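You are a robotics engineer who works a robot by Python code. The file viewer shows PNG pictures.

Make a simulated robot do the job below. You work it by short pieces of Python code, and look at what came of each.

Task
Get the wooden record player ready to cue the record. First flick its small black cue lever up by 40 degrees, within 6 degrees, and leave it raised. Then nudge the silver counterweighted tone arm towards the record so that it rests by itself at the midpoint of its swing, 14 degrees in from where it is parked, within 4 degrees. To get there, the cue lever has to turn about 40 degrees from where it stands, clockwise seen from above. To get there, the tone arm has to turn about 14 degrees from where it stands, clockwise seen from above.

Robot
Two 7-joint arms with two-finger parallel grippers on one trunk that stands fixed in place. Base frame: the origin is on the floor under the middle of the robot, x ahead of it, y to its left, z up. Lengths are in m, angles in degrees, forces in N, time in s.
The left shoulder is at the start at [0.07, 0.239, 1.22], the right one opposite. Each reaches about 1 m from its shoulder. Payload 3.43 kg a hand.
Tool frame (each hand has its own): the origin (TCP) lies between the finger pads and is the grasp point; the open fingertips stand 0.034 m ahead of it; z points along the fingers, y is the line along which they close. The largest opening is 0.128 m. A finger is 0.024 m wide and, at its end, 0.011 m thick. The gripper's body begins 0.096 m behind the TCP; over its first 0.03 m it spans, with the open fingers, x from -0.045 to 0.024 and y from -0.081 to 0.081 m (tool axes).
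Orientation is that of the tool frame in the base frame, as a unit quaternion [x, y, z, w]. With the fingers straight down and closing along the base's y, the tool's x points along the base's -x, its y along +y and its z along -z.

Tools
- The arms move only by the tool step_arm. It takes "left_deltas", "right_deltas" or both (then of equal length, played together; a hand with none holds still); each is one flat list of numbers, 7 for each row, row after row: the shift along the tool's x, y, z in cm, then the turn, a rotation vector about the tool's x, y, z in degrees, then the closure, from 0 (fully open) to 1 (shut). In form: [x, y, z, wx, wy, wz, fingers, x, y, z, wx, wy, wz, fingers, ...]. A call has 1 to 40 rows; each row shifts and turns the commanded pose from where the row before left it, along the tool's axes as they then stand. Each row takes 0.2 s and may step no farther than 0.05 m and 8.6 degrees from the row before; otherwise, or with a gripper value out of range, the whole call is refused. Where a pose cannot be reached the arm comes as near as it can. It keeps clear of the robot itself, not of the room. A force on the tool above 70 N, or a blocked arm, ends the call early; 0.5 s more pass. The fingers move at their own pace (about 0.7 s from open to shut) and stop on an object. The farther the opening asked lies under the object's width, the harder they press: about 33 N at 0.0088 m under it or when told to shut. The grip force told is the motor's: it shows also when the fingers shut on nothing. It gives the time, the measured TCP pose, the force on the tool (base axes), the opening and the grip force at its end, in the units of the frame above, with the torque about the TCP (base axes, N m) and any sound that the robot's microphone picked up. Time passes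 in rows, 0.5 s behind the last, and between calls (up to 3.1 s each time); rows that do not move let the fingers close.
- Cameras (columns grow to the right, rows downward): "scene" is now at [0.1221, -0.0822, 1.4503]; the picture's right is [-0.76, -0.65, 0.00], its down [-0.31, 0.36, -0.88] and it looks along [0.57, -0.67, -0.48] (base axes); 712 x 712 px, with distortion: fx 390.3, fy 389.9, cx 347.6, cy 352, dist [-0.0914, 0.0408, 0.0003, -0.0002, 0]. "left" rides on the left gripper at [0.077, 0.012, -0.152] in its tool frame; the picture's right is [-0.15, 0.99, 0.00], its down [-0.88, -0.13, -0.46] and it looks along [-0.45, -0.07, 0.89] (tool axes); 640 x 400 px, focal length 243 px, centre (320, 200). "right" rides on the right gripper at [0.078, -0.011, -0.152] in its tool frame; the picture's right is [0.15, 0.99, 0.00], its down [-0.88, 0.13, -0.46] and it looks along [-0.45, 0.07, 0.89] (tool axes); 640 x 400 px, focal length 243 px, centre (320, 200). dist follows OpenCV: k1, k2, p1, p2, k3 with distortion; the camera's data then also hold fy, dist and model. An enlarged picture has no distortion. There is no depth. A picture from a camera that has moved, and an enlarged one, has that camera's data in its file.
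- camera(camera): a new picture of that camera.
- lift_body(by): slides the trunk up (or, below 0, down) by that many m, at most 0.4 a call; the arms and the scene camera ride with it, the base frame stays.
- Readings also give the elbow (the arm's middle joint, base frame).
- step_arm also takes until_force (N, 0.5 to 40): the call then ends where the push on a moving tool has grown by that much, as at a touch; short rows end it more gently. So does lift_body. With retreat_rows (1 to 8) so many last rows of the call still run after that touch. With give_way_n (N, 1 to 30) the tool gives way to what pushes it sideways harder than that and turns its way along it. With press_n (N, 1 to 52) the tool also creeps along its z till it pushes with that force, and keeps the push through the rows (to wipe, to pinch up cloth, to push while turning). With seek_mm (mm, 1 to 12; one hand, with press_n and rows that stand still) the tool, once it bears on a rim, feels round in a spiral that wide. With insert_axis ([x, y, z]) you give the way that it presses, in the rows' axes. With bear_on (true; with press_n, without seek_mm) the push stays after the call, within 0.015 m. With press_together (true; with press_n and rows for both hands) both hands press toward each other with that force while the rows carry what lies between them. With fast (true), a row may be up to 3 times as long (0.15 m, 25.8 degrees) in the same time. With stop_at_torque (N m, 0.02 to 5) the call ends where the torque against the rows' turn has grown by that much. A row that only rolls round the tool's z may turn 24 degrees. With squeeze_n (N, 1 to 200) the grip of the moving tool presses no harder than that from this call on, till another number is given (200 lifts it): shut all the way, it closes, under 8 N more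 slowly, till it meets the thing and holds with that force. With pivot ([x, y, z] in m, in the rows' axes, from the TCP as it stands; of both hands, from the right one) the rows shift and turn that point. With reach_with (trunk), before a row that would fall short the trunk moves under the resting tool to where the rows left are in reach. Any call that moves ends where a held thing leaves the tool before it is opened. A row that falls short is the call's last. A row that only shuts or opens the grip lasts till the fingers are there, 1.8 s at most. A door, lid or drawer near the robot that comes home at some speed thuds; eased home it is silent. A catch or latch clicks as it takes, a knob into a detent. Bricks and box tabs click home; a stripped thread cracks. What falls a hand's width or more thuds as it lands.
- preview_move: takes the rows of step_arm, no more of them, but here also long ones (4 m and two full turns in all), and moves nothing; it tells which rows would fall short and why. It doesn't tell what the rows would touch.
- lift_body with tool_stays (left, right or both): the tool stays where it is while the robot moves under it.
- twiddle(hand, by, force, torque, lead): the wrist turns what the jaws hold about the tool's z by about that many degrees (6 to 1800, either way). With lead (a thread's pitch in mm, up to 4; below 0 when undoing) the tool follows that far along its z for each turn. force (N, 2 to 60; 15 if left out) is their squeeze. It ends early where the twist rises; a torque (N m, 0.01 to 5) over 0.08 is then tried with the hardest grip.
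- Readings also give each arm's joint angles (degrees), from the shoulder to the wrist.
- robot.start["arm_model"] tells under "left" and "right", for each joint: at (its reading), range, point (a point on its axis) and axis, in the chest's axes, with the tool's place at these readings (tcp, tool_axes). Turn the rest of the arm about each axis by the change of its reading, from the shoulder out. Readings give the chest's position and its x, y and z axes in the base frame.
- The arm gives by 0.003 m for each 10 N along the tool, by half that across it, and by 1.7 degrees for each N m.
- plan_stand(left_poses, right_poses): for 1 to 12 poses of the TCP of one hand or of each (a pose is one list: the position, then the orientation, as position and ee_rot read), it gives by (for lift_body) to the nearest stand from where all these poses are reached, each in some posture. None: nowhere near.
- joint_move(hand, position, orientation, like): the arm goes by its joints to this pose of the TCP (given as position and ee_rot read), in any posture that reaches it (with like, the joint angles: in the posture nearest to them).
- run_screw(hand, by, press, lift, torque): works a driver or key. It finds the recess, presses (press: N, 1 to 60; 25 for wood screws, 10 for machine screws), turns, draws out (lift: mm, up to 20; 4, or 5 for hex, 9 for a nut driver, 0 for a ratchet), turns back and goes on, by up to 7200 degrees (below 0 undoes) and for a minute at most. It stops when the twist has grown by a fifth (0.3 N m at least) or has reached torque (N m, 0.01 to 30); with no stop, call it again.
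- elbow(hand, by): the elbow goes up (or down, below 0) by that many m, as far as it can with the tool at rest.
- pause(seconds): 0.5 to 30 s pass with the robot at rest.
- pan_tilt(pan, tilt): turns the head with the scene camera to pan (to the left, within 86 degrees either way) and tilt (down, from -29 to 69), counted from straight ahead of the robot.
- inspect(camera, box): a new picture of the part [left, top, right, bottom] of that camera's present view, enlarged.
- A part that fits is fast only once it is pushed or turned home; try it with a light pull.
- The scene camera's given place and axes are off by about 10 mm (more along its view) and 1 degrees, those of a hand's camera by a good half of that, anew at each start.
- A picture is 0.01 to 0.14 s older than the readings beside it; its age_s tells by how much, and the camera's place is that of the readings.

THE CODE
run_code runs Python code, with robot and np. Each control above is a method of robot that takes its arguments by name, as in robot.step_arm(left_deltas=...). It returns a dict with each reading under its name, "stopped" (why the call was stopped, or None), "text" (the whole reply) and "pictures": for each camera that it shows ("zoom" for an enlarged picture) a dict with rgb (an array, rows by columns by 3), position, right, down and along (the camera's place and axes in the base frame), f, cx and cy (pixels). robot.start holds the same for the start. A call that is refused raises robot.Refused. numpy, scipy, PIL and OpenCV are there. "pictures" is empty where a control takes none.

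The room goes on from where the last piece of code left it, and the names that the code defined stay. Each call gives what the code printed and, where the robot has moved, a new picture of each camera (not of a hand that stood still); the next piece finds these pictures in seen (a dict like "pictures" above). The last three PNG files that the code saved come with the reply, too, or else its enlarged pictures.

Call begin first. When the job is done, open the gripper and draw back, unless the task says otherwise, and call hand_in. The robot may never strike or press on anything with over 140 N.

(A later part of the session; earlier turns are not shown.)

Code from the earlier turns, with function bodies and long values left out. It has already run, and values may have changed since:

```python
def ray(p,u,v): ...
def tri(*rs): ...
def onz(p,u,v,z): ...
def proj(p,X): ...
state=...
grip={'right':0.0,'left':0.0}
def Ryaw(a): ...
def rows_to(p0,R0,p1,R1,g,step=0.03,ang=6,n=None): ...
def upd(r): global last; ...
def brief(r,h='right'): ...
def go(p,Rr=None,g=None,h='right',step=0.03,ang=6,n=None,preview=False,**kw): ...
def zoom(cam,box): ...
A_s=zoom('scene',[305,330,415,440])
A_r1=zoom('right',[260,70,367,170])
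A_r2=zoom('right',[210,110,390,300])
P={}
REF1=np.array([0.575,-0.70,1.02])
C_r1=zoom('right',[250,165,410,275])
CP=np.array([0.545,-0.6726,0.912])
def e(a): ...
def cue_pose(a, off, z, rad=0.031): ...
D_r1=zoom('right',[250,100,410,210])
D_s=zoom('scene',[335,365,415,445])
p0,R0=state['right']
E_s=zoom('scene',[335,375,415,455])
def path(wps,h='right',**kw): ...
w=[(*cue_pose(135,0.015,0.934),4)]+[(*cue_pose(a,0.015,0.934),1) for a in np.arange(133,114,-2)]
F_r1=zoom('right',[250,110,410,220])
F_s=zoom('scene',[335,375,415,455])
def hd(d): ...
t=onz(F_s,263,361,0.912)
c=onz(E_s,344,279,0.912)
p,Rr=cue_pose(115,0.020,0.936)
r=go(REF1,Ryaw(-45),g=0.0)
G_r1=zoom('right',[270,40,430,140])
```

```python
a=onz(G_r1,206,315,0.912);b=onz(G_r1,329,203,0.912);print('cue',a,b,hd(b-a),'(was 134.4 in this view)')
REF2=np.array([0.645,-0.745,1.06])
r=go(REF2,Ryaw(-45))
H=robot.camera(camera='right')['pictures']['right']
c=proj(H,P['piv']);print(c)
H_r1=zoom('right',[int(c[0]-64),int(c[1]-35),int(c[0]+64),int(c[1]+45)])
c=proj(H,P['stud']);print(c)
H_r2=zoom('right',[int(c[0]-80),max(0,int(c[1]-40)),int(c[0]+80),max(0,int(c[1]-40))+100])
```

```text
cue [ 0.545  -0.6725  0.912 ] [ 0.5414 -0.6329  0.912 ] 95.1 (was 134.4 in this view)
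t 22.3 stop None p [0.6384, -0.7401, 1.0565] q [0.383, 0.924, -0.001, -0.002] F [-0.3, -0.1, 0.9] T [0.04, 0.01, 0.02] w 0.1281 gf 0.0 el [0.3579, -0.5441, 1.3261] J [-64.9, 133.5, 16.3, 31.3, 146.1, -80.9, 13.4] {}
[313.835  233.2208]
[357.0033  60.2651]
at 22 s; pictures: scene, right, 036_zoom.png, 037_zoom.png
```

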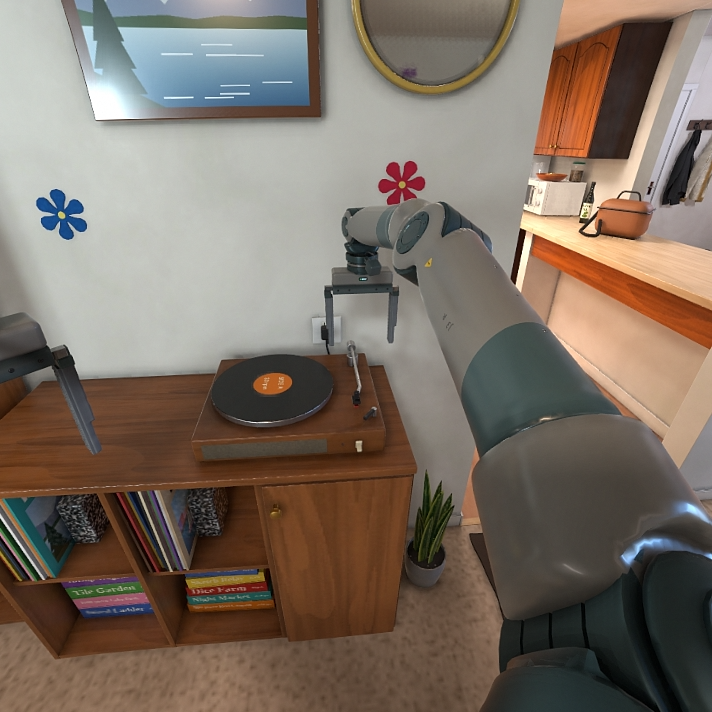

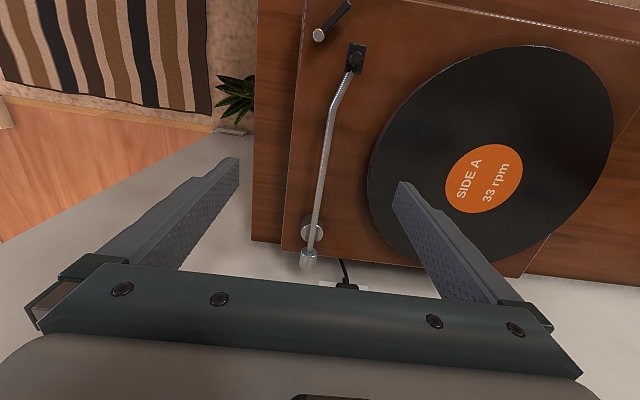

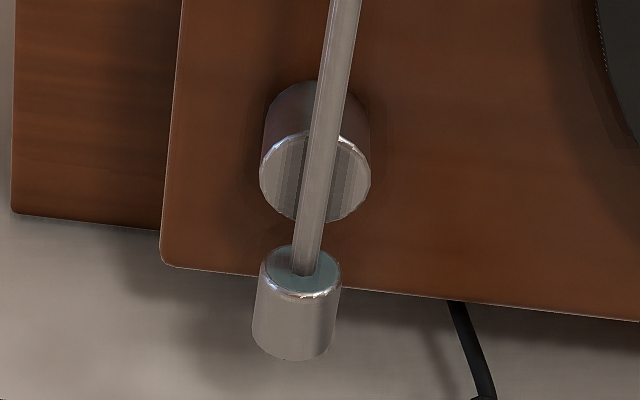

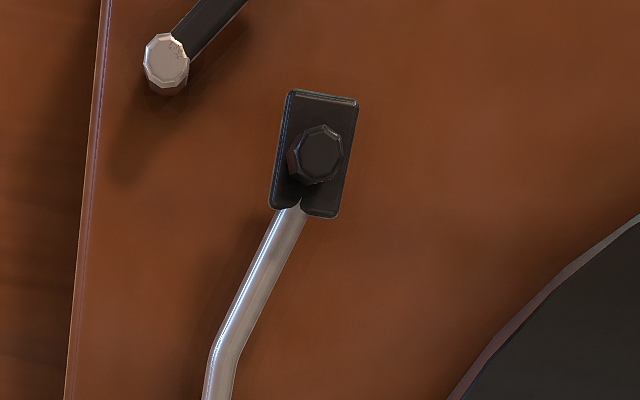

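```python
print('piv',tri(ray(H_r1,315,178),ray(A_r2,316,316),ray(A_s,305,152)))
print('stud',tri(ray(H_r2,321,153),ray(A_r1,366,302),ray(C_r1,348,322)))
for z in (0.915,0.92,0.925): print(onz(H_r1,315,178,z))
t0=onz(H_r1,305,265,0.928);t1=onz(H_r2,219,385,0.928);print('tube',t0,t1,hd(t1-t0))
TP=onz(H_r1,315,178,0.920)
ST=np.array([0.584,-0.6576,0.95])
RS=np.linalg.norm((ST-TP)[:2]);A0=hd(ST-TP);print(TP,RS,A0)
def arm_pose(turn,off,z):
    a=A0-turn
    p=TP+RS*e(a)+off*e(a+90);p[2]=z
    return p,Ryaw(a-180)
p,Rr=arm_pose(0,0.028,1.02)
r=go([p[0],p[1],1.03],Rr,g=1.0)
r=go([p[0],p[1],1.00],Rr,g=1.0)
print(p)
I_r1=zoom('right',[250,110,410,220])
I_s=zoom('scene',[325,355,405,435])
```

```text
piv (array([ 0.7288, -0.8211,  0.9218]), [0.0016, 0.0011, 0.0024])
stud (array([ 0.5831, -0.6574,  0.9514]), [0.0007, 0.0005, 0.0009])
[ 0.7314 -0.8253  0.915 ]
[ 0.7287 -0.8231  0.92  ]
[ 0.7261 -0.8208  0.925 ]
tube [ 0.747  -0.8404  0.928 ] [ 0.6133 -0.7064  0.928 ] 134.9
[ 0.7287 -0.8231  0.92  ] 0.21980897971373364 131.2
t 24.5 stop None p [0.5637, -0.6798, 1.0269] q [0.415, 0.91, 0.0, 0.0] F [0.0, 0.1, 0.0] T [0.04, 0.0, 0.0] w 0.0002 gf 22.5 el [0.2567, -0.5887, 1.392] J [-40.4, 124.8, 6.3, 73.2, 130.0, -64.4, 37.8] {}
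t 25.2 stop None p [0.5632, -0.6753, 1.0025] q [0.412, 0.911, 0.0, 0.0] F [0.9, 0.2, -0.7] T [0.0, 0.0, 0.01] w 0.0002 gf 23.1 el [0.2583, -0.5896, 1.3802] J [-42.9, 124.3, 7.0, 74.1, 129.3, -61.9, 38.2] {}
[ 0.5629 -0.6761  1.02  ]
at 25 s; pictures: scene, right, 041_zoom.png, 042_zoom.png
```

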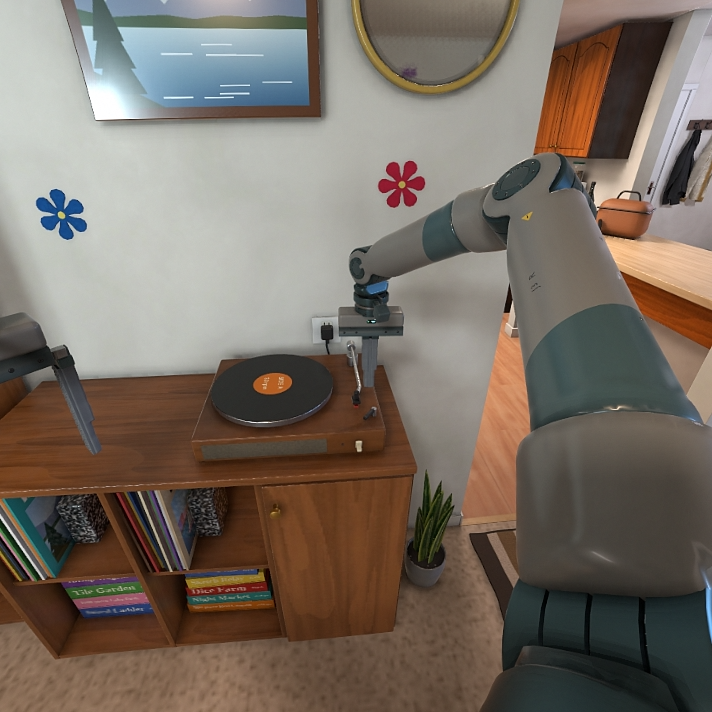

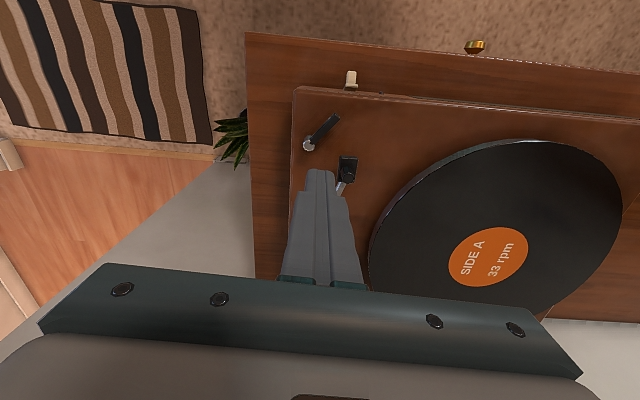

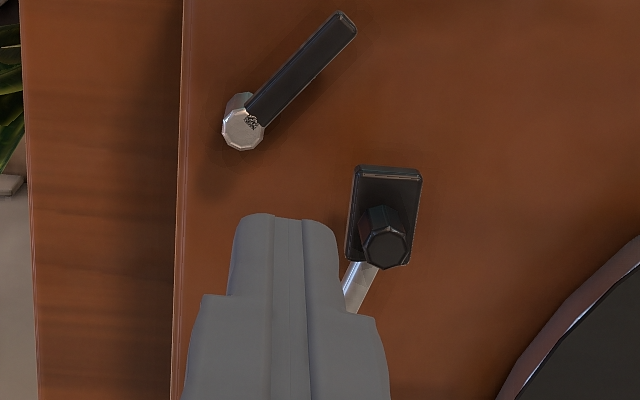

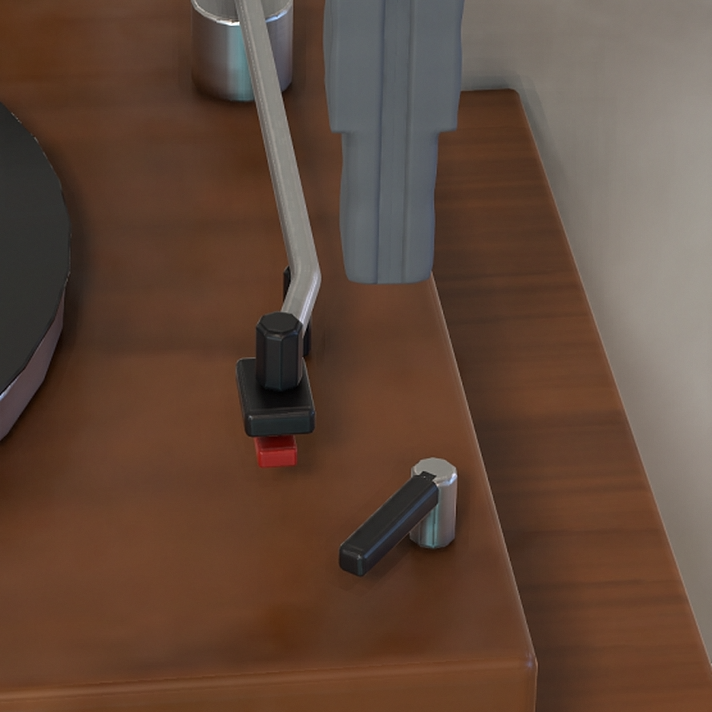

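```python
def fresh():
    r=robot.pause(seconds=0.5);upd(r);brief(r)
fresh()
TP=np.array([0.7288,-0.8215,0.92]);ST=np.array([0.5837,-0.6575,0.95])
RS=np.linalg.norm((ST-TP)[:2]);A0=hd(ST-TP);print(RS,A0)
r=path([(*arm_pose(0,0.028,0.971),8)],until_force=4)
fresh()
J_s=zoom('scene',[325,355,405,435])
if r['stopped'] is None and abs(state['right'][0][2]-0.971)<0.003:
    w=[(*arm_pose(0,0.017,0.971),6)]+[(*arm_pose(t,0.017,0.971),1) for t in np.arange(0.4,6.01,0.4)]
    r=path(w,until_force=5)
    fresh()
    K_r1=zoom('right',[270,130,430,240])
    K_s=zoom('scene',[315,355,395,435])
```

```text
t 25.7 stop None p [0.5632, -0.6753, 1.0023] q [0.412, 0.911, 0.0, 0.001] F [0.7, 0.8, 0.3] T [0.0, 0.0, 0.0] w 0.0002 gf 22.5 el [0.2583, -0.5896, 1.3802] J [-43.0, 124.3, 7.0, 74.1, 129.4, -61.8, 38.2] {}
0.21897490723824958 131.5
t 27.8 stop None p [0.5636, -0.6743, 0.9705] q [0.412, 0.911, 0.0, 0.001] F [-0.5, -0.2, -0.2] T [0.0, 0.04, 0.0] w 0.0002 gf 22.9 el [0.2675, -0.5934, 1.3653] J [-46.5, 123.6, 8.0, 74.4, 128.8, -58.8, 38.6] {}
aim [ 0.5627 -0.6761  0.971 ]
t 28.3 stop None p [0.5635, -0.6742, 0.9704] q [0.412, 0.911, 0.0, 0.001] F [0.1, 0.2, -0.9] T [0.04, -0.01, 0.02] w 0.0002 gf 22.8 el [0.2675, -0.5934, 1.3653] J [-46.5, 123.6, 8.0, 74.4, 128.8, -58.8, 38.6] {}
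t 33.0 stop None p [0.5837, -0.6539, 0.9735] q [0.456, 0.89, -0.002, 0.0] F [-0.4, 0.3, -0.1] T [-0.02, -0.02, 0.02] w 0.0002 gf 23.3 el [0.2885, -0.5802, 1.3711] J [-49.1, 126.8, 9.4, 73.5, 131.1, -58.3, 45.3] {}
aim [ 0.5878 -0.6531  0.971 ]
t 33.5 stop None p [0.5838, -0.6539, 0.9735] q [0.455, 0.89, -0.001, 0.0] F [0.4, -0.3, -0.6] T [-0.01, 0.03, 0.02] w 0.0002 gf 22.8 el [0.2885, -0.5802, 1.3711] J [-49.1, 126.8, 9.4, 73.5, 131.1, -58.3, 45.3] {}
at 33 s; pictures: scene, right, 047_zoom.png, 050_zoom.png, 051_zoom.png
```

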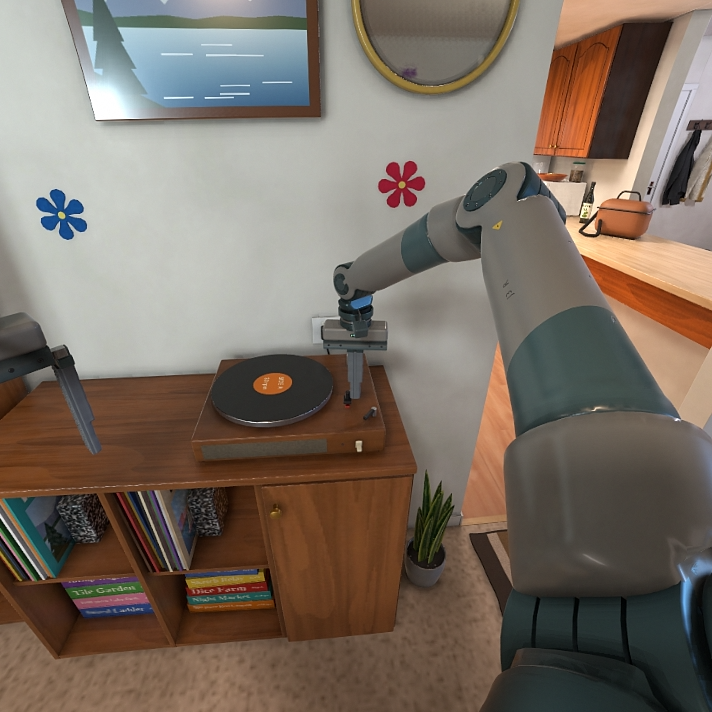

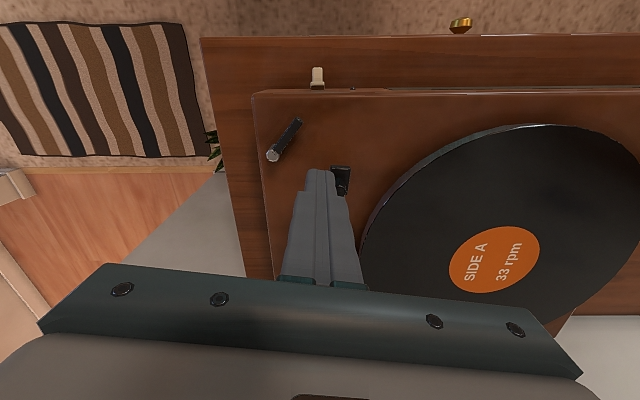

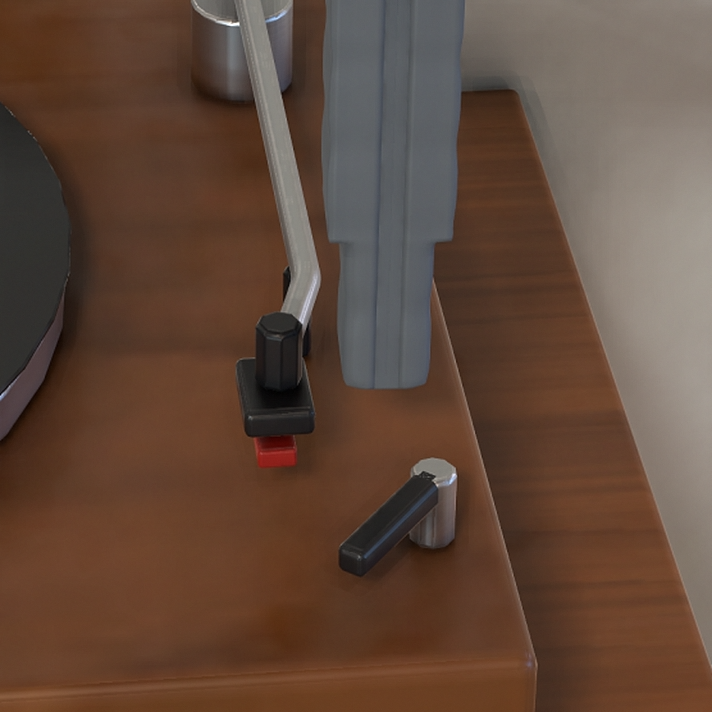

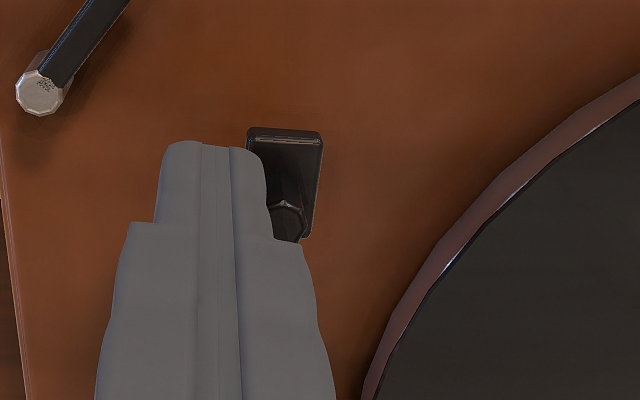

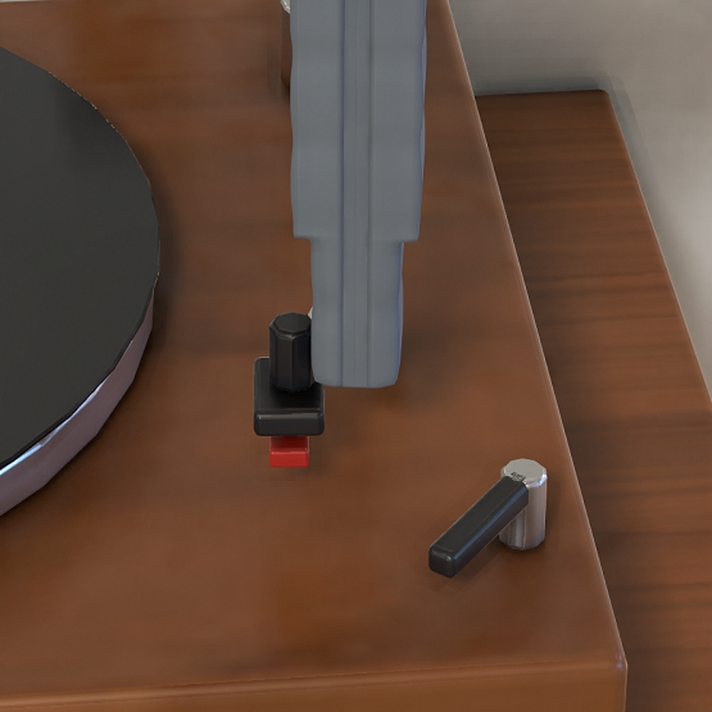

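```python
s0=onz(J_s,279,323,0.95)
def turn_scene(im,u,v):
    s=onz(im,u,v,0.95)-s0+ST
    return round(A0-hd(s-TP),1), round(float(np.degrees(2*np.arcsin(np.linalg.norm((s-ST)[:2])/2/RS))),1)
print(turn_scene(K_s,292,323))
w=[(*arm_pose(t,0.017,0.971),1) for t in np.arange(5.8,13.41,0.38)]
r=path(w,until_force=5)
fresh()
L_r1=zoom('right',[270,130,430,240])
L_s=zoom('scene',[305,355,385,435])
```

```text
(5.1, 5.1)
t 38.1 stop None p [0.6131, -0.6362, 0.9719] q [0.516, 0.856, 0.001, -0.002] F [0.0, 0.4, -0.2] T [0.01, 0.04, -0.06] w 0.0002 gf 22.2 el [0.321, -0.5606, 1.3675] J [-53.3, 131.0, 10.5, 69.5, 136.4, -58.3, 51.8] {}
aim [ 0.6107 -0.6363  0.971 ]
t 38.6 stop None p [0.6131, -0.6363, 0.9718] q [0.517, 0.856, 0.001, -0.002] F [0.1, 0.6, 0.0] T [0.02, 0.0, -0.02] w 0.0002 gf 23.2 el [0.321, -0.5606, 1.3675] J [-53.3, 131.0, 10.5, 69.5, 136.4, -58.3, 51.8] {}
at 39 s; pictures: scene, right, 055_zoom.png, 056_zoom.png
```

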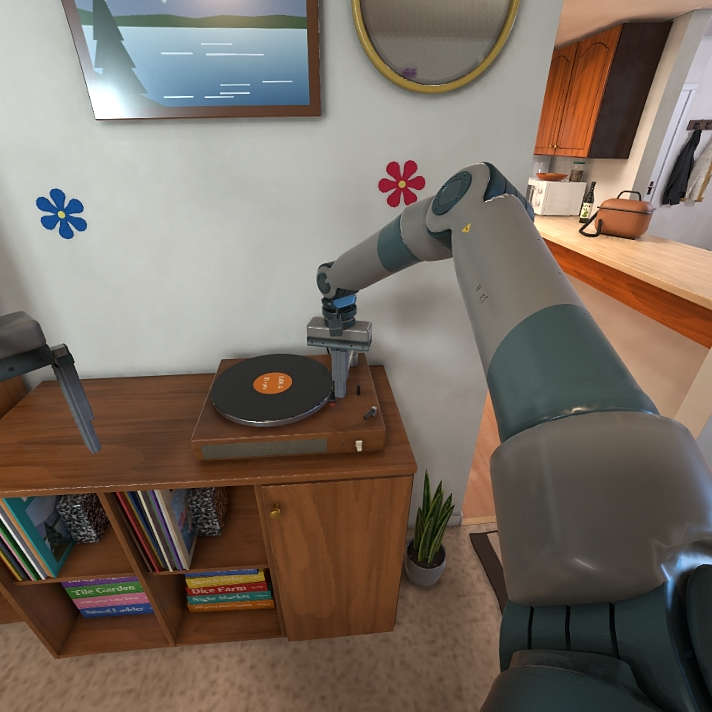

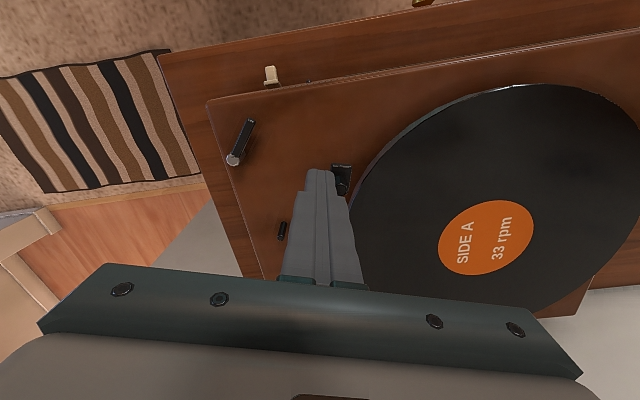

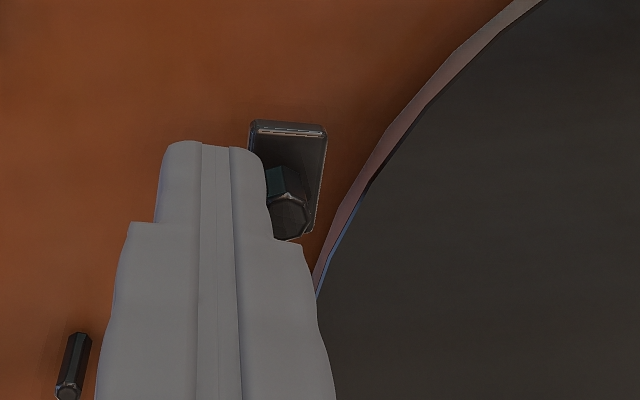

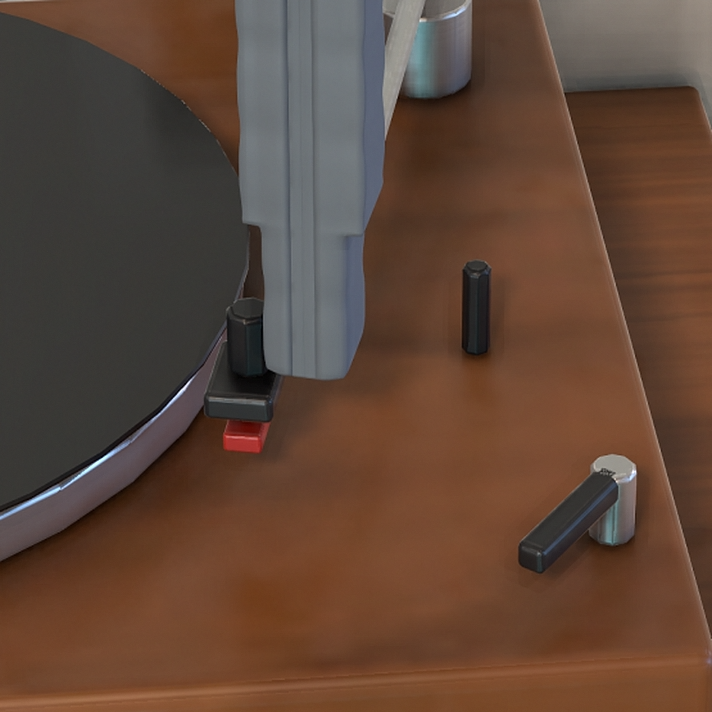

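```python
print(turn_scene(L_s,248,308))
p,Rr=arm_pose(13.4,0.030,0.973)
r=path([(p,Rr,4),(np.array([p[0],p[1],1.05]),Rr,6)])
r=go([0.635,-0.73,1.06],Ryaw(-45),g=0.0)
robot.pause(seconds=3)
M=robot.camera(camera='right')['pictures']['right']
M_r1=zoom('right',[270,20,450,132])
M_r2=zoom('right',[260,190,388,270])
M_s=zoom('scene',[305,330,405,430])
```

```text
(14.2, 14.2)
t 41.1 stop None p [0.5992, -0.642, 1.0485] q [0.513, 0.858, 0.001, 0.002] F [0.2, 0.0, -0.1] T [0.0, 0.02, 0.01] w 0.0002 gf 22.4 el [0.288, -0.5611, 1.4111] J [-43.0, 130.8, 7.6, 71.6, 135.0, -64.7, 51.8] {}
aim [ 0.5992 -0.6425  1.05  ]
t 43.3 stop None p [0.6335, -0.7309, 1.0597] q [0.382, 0.924, -0.003, 0.0] F [-1.1, 0.0, 1.0] T [0.0, -0.01, 0.03] w 0.1279 gf 0.0 el [0.3386, -0.5549, 1.3394] J [-61.0, 131.2, 20.0, 38.5, 138.9, -79.0, 17.9] {}
at 46 s; pictures: scene, right, 062_zoom.png, 063_zoom.png, 064_zoom.png
```

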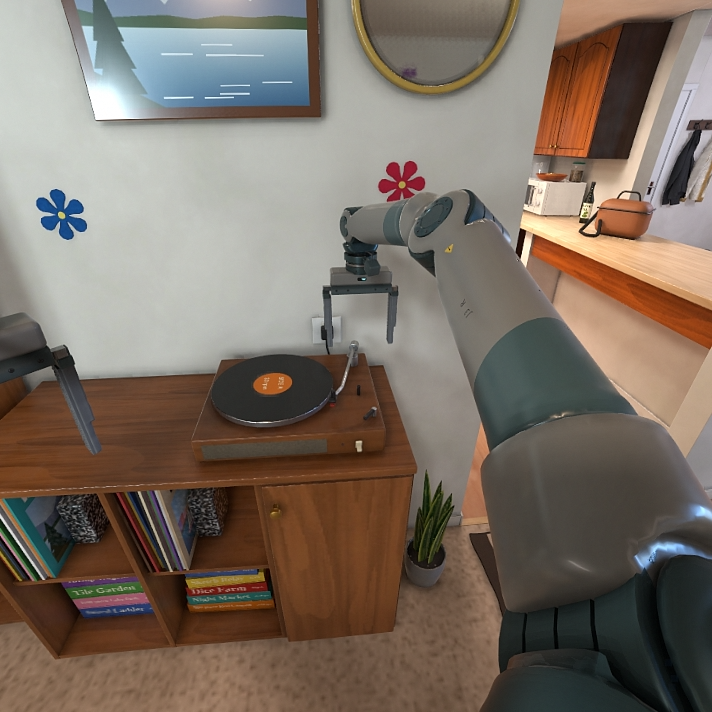

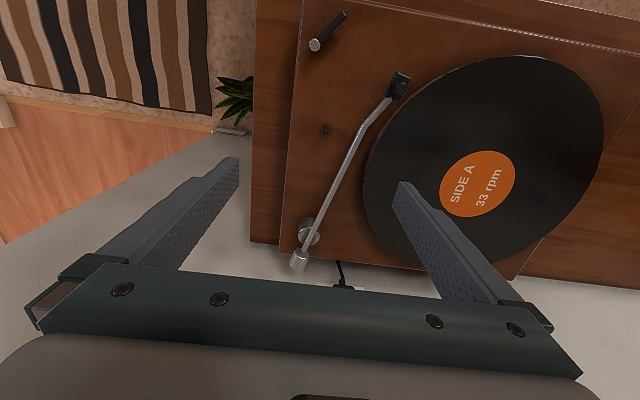

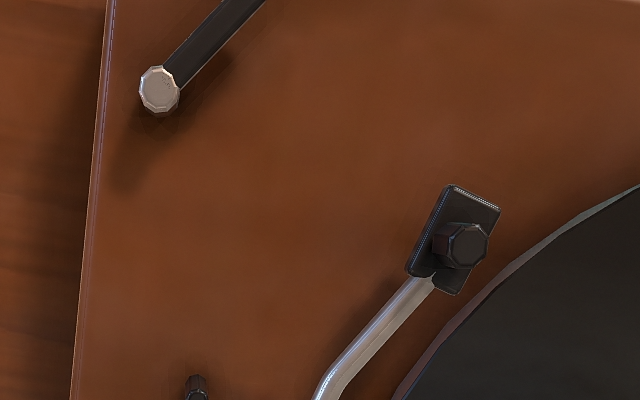

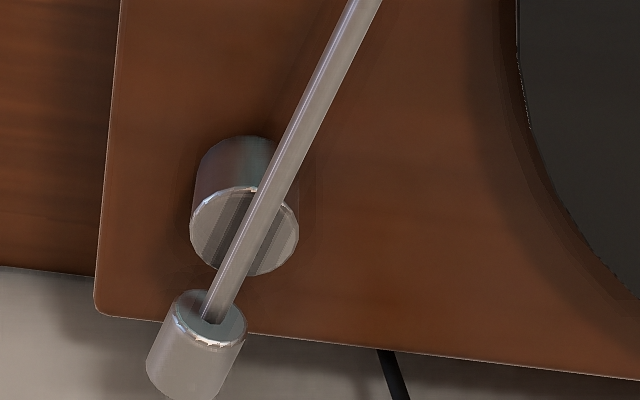

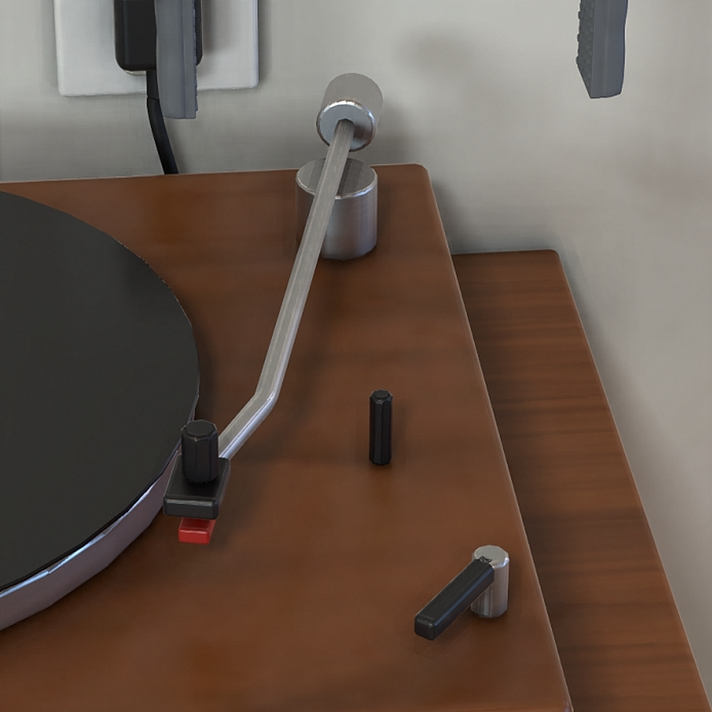

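```python
s=onz(M_r1,468,245,0.95);print('stud hand',A0-hd(s-TP),np.linalg.norm((s-TP)[:2]))
print('stud scene',turn_scene(M_s,200,429))
t0=onz(M_r2,214,312,0.928);t1=onz(M_r2,365,0,0.928);print('tube',134.9-hd(t1-t0))
a=onz(M_r1,159,89,0.912);b=onz(M_r1,243,0,0.912);print('cue',135-hd(b-a))
fresh()
r=go([0.42,-0.50,1.18],Ryaw(-45),g=0.0)
robot.pause(seconds=8)
N_s=zoom('scene',[305,330,405,430])
print(robot.camera(camera='scene')['text'])
```

```text
stud hand 13.900000000000006 0.22053926395456433
stud scene (14.0, 14.1)
tube 13.900000000000006
cue 39.900000000000006
t 46.8 stop None p [0.6333, -0.7311, 1.0596] q [0.382, 0.924, -0.003, 0.0] F [0.0, 0.6, 0.4] T [-0.03, -0.02, 0.05] w 0.1279 gf 0.0 el [0.3386, -0.5549, 1.3394] J [-61.0, 131.2, 20.0, 38.5, 138.9, -79.0, 17.9] {}
t 49.7 stop None p [0.42, -0.4963, 1.1811] q [0.382, 0.924, 0.002, 0.001] F [-0.5, -0.7, 0.3] T [0.03, -0.01, 0.0] w 0.1279 gf 0.2 el [0.0953, -0.5612, 1.5123] J [1.3, 132.4, -5.6, 115.2, 128.6, -70.3, 60.7] {}
taken
at 58 s; pictures: scene, right, 069_zoom.png
```

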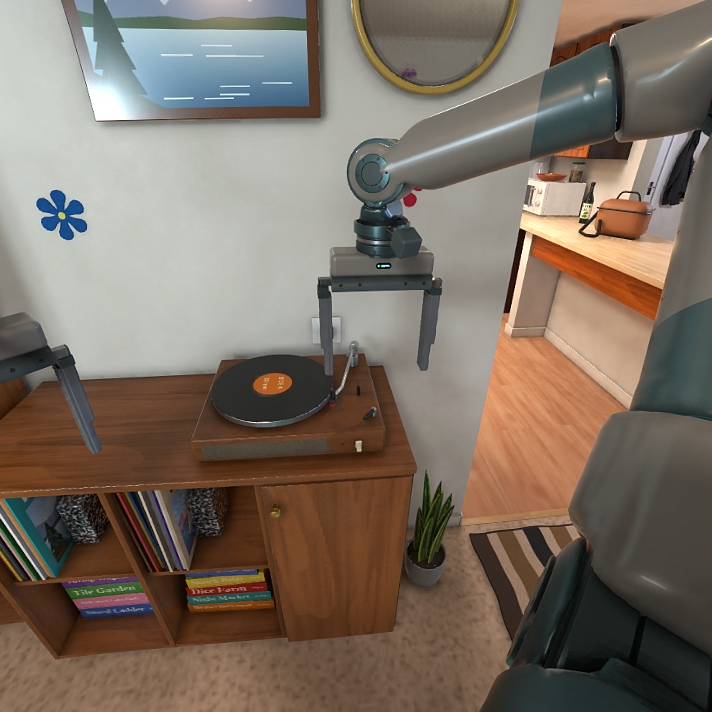

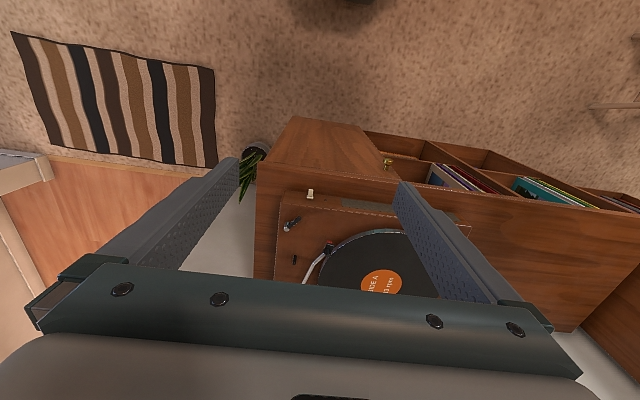

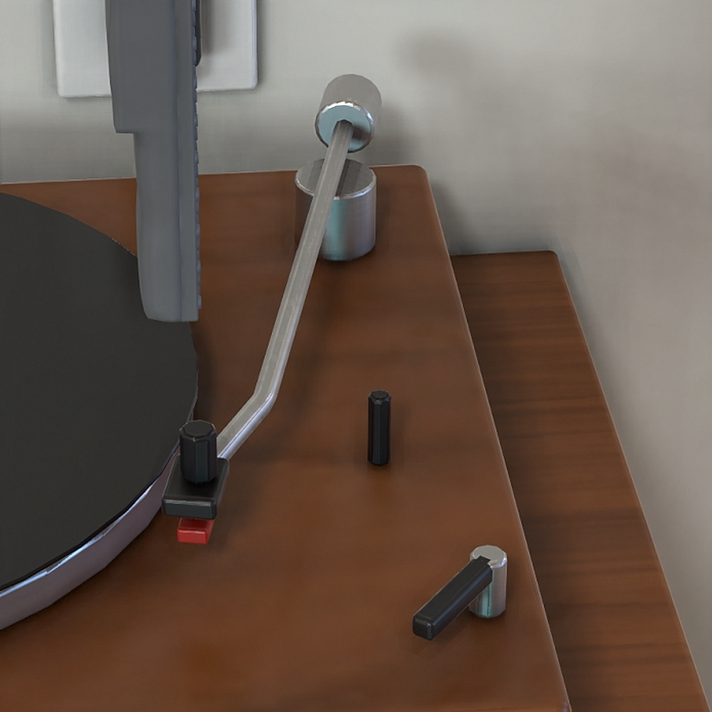

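Request:
hand_in()

```text
Handed in.
```

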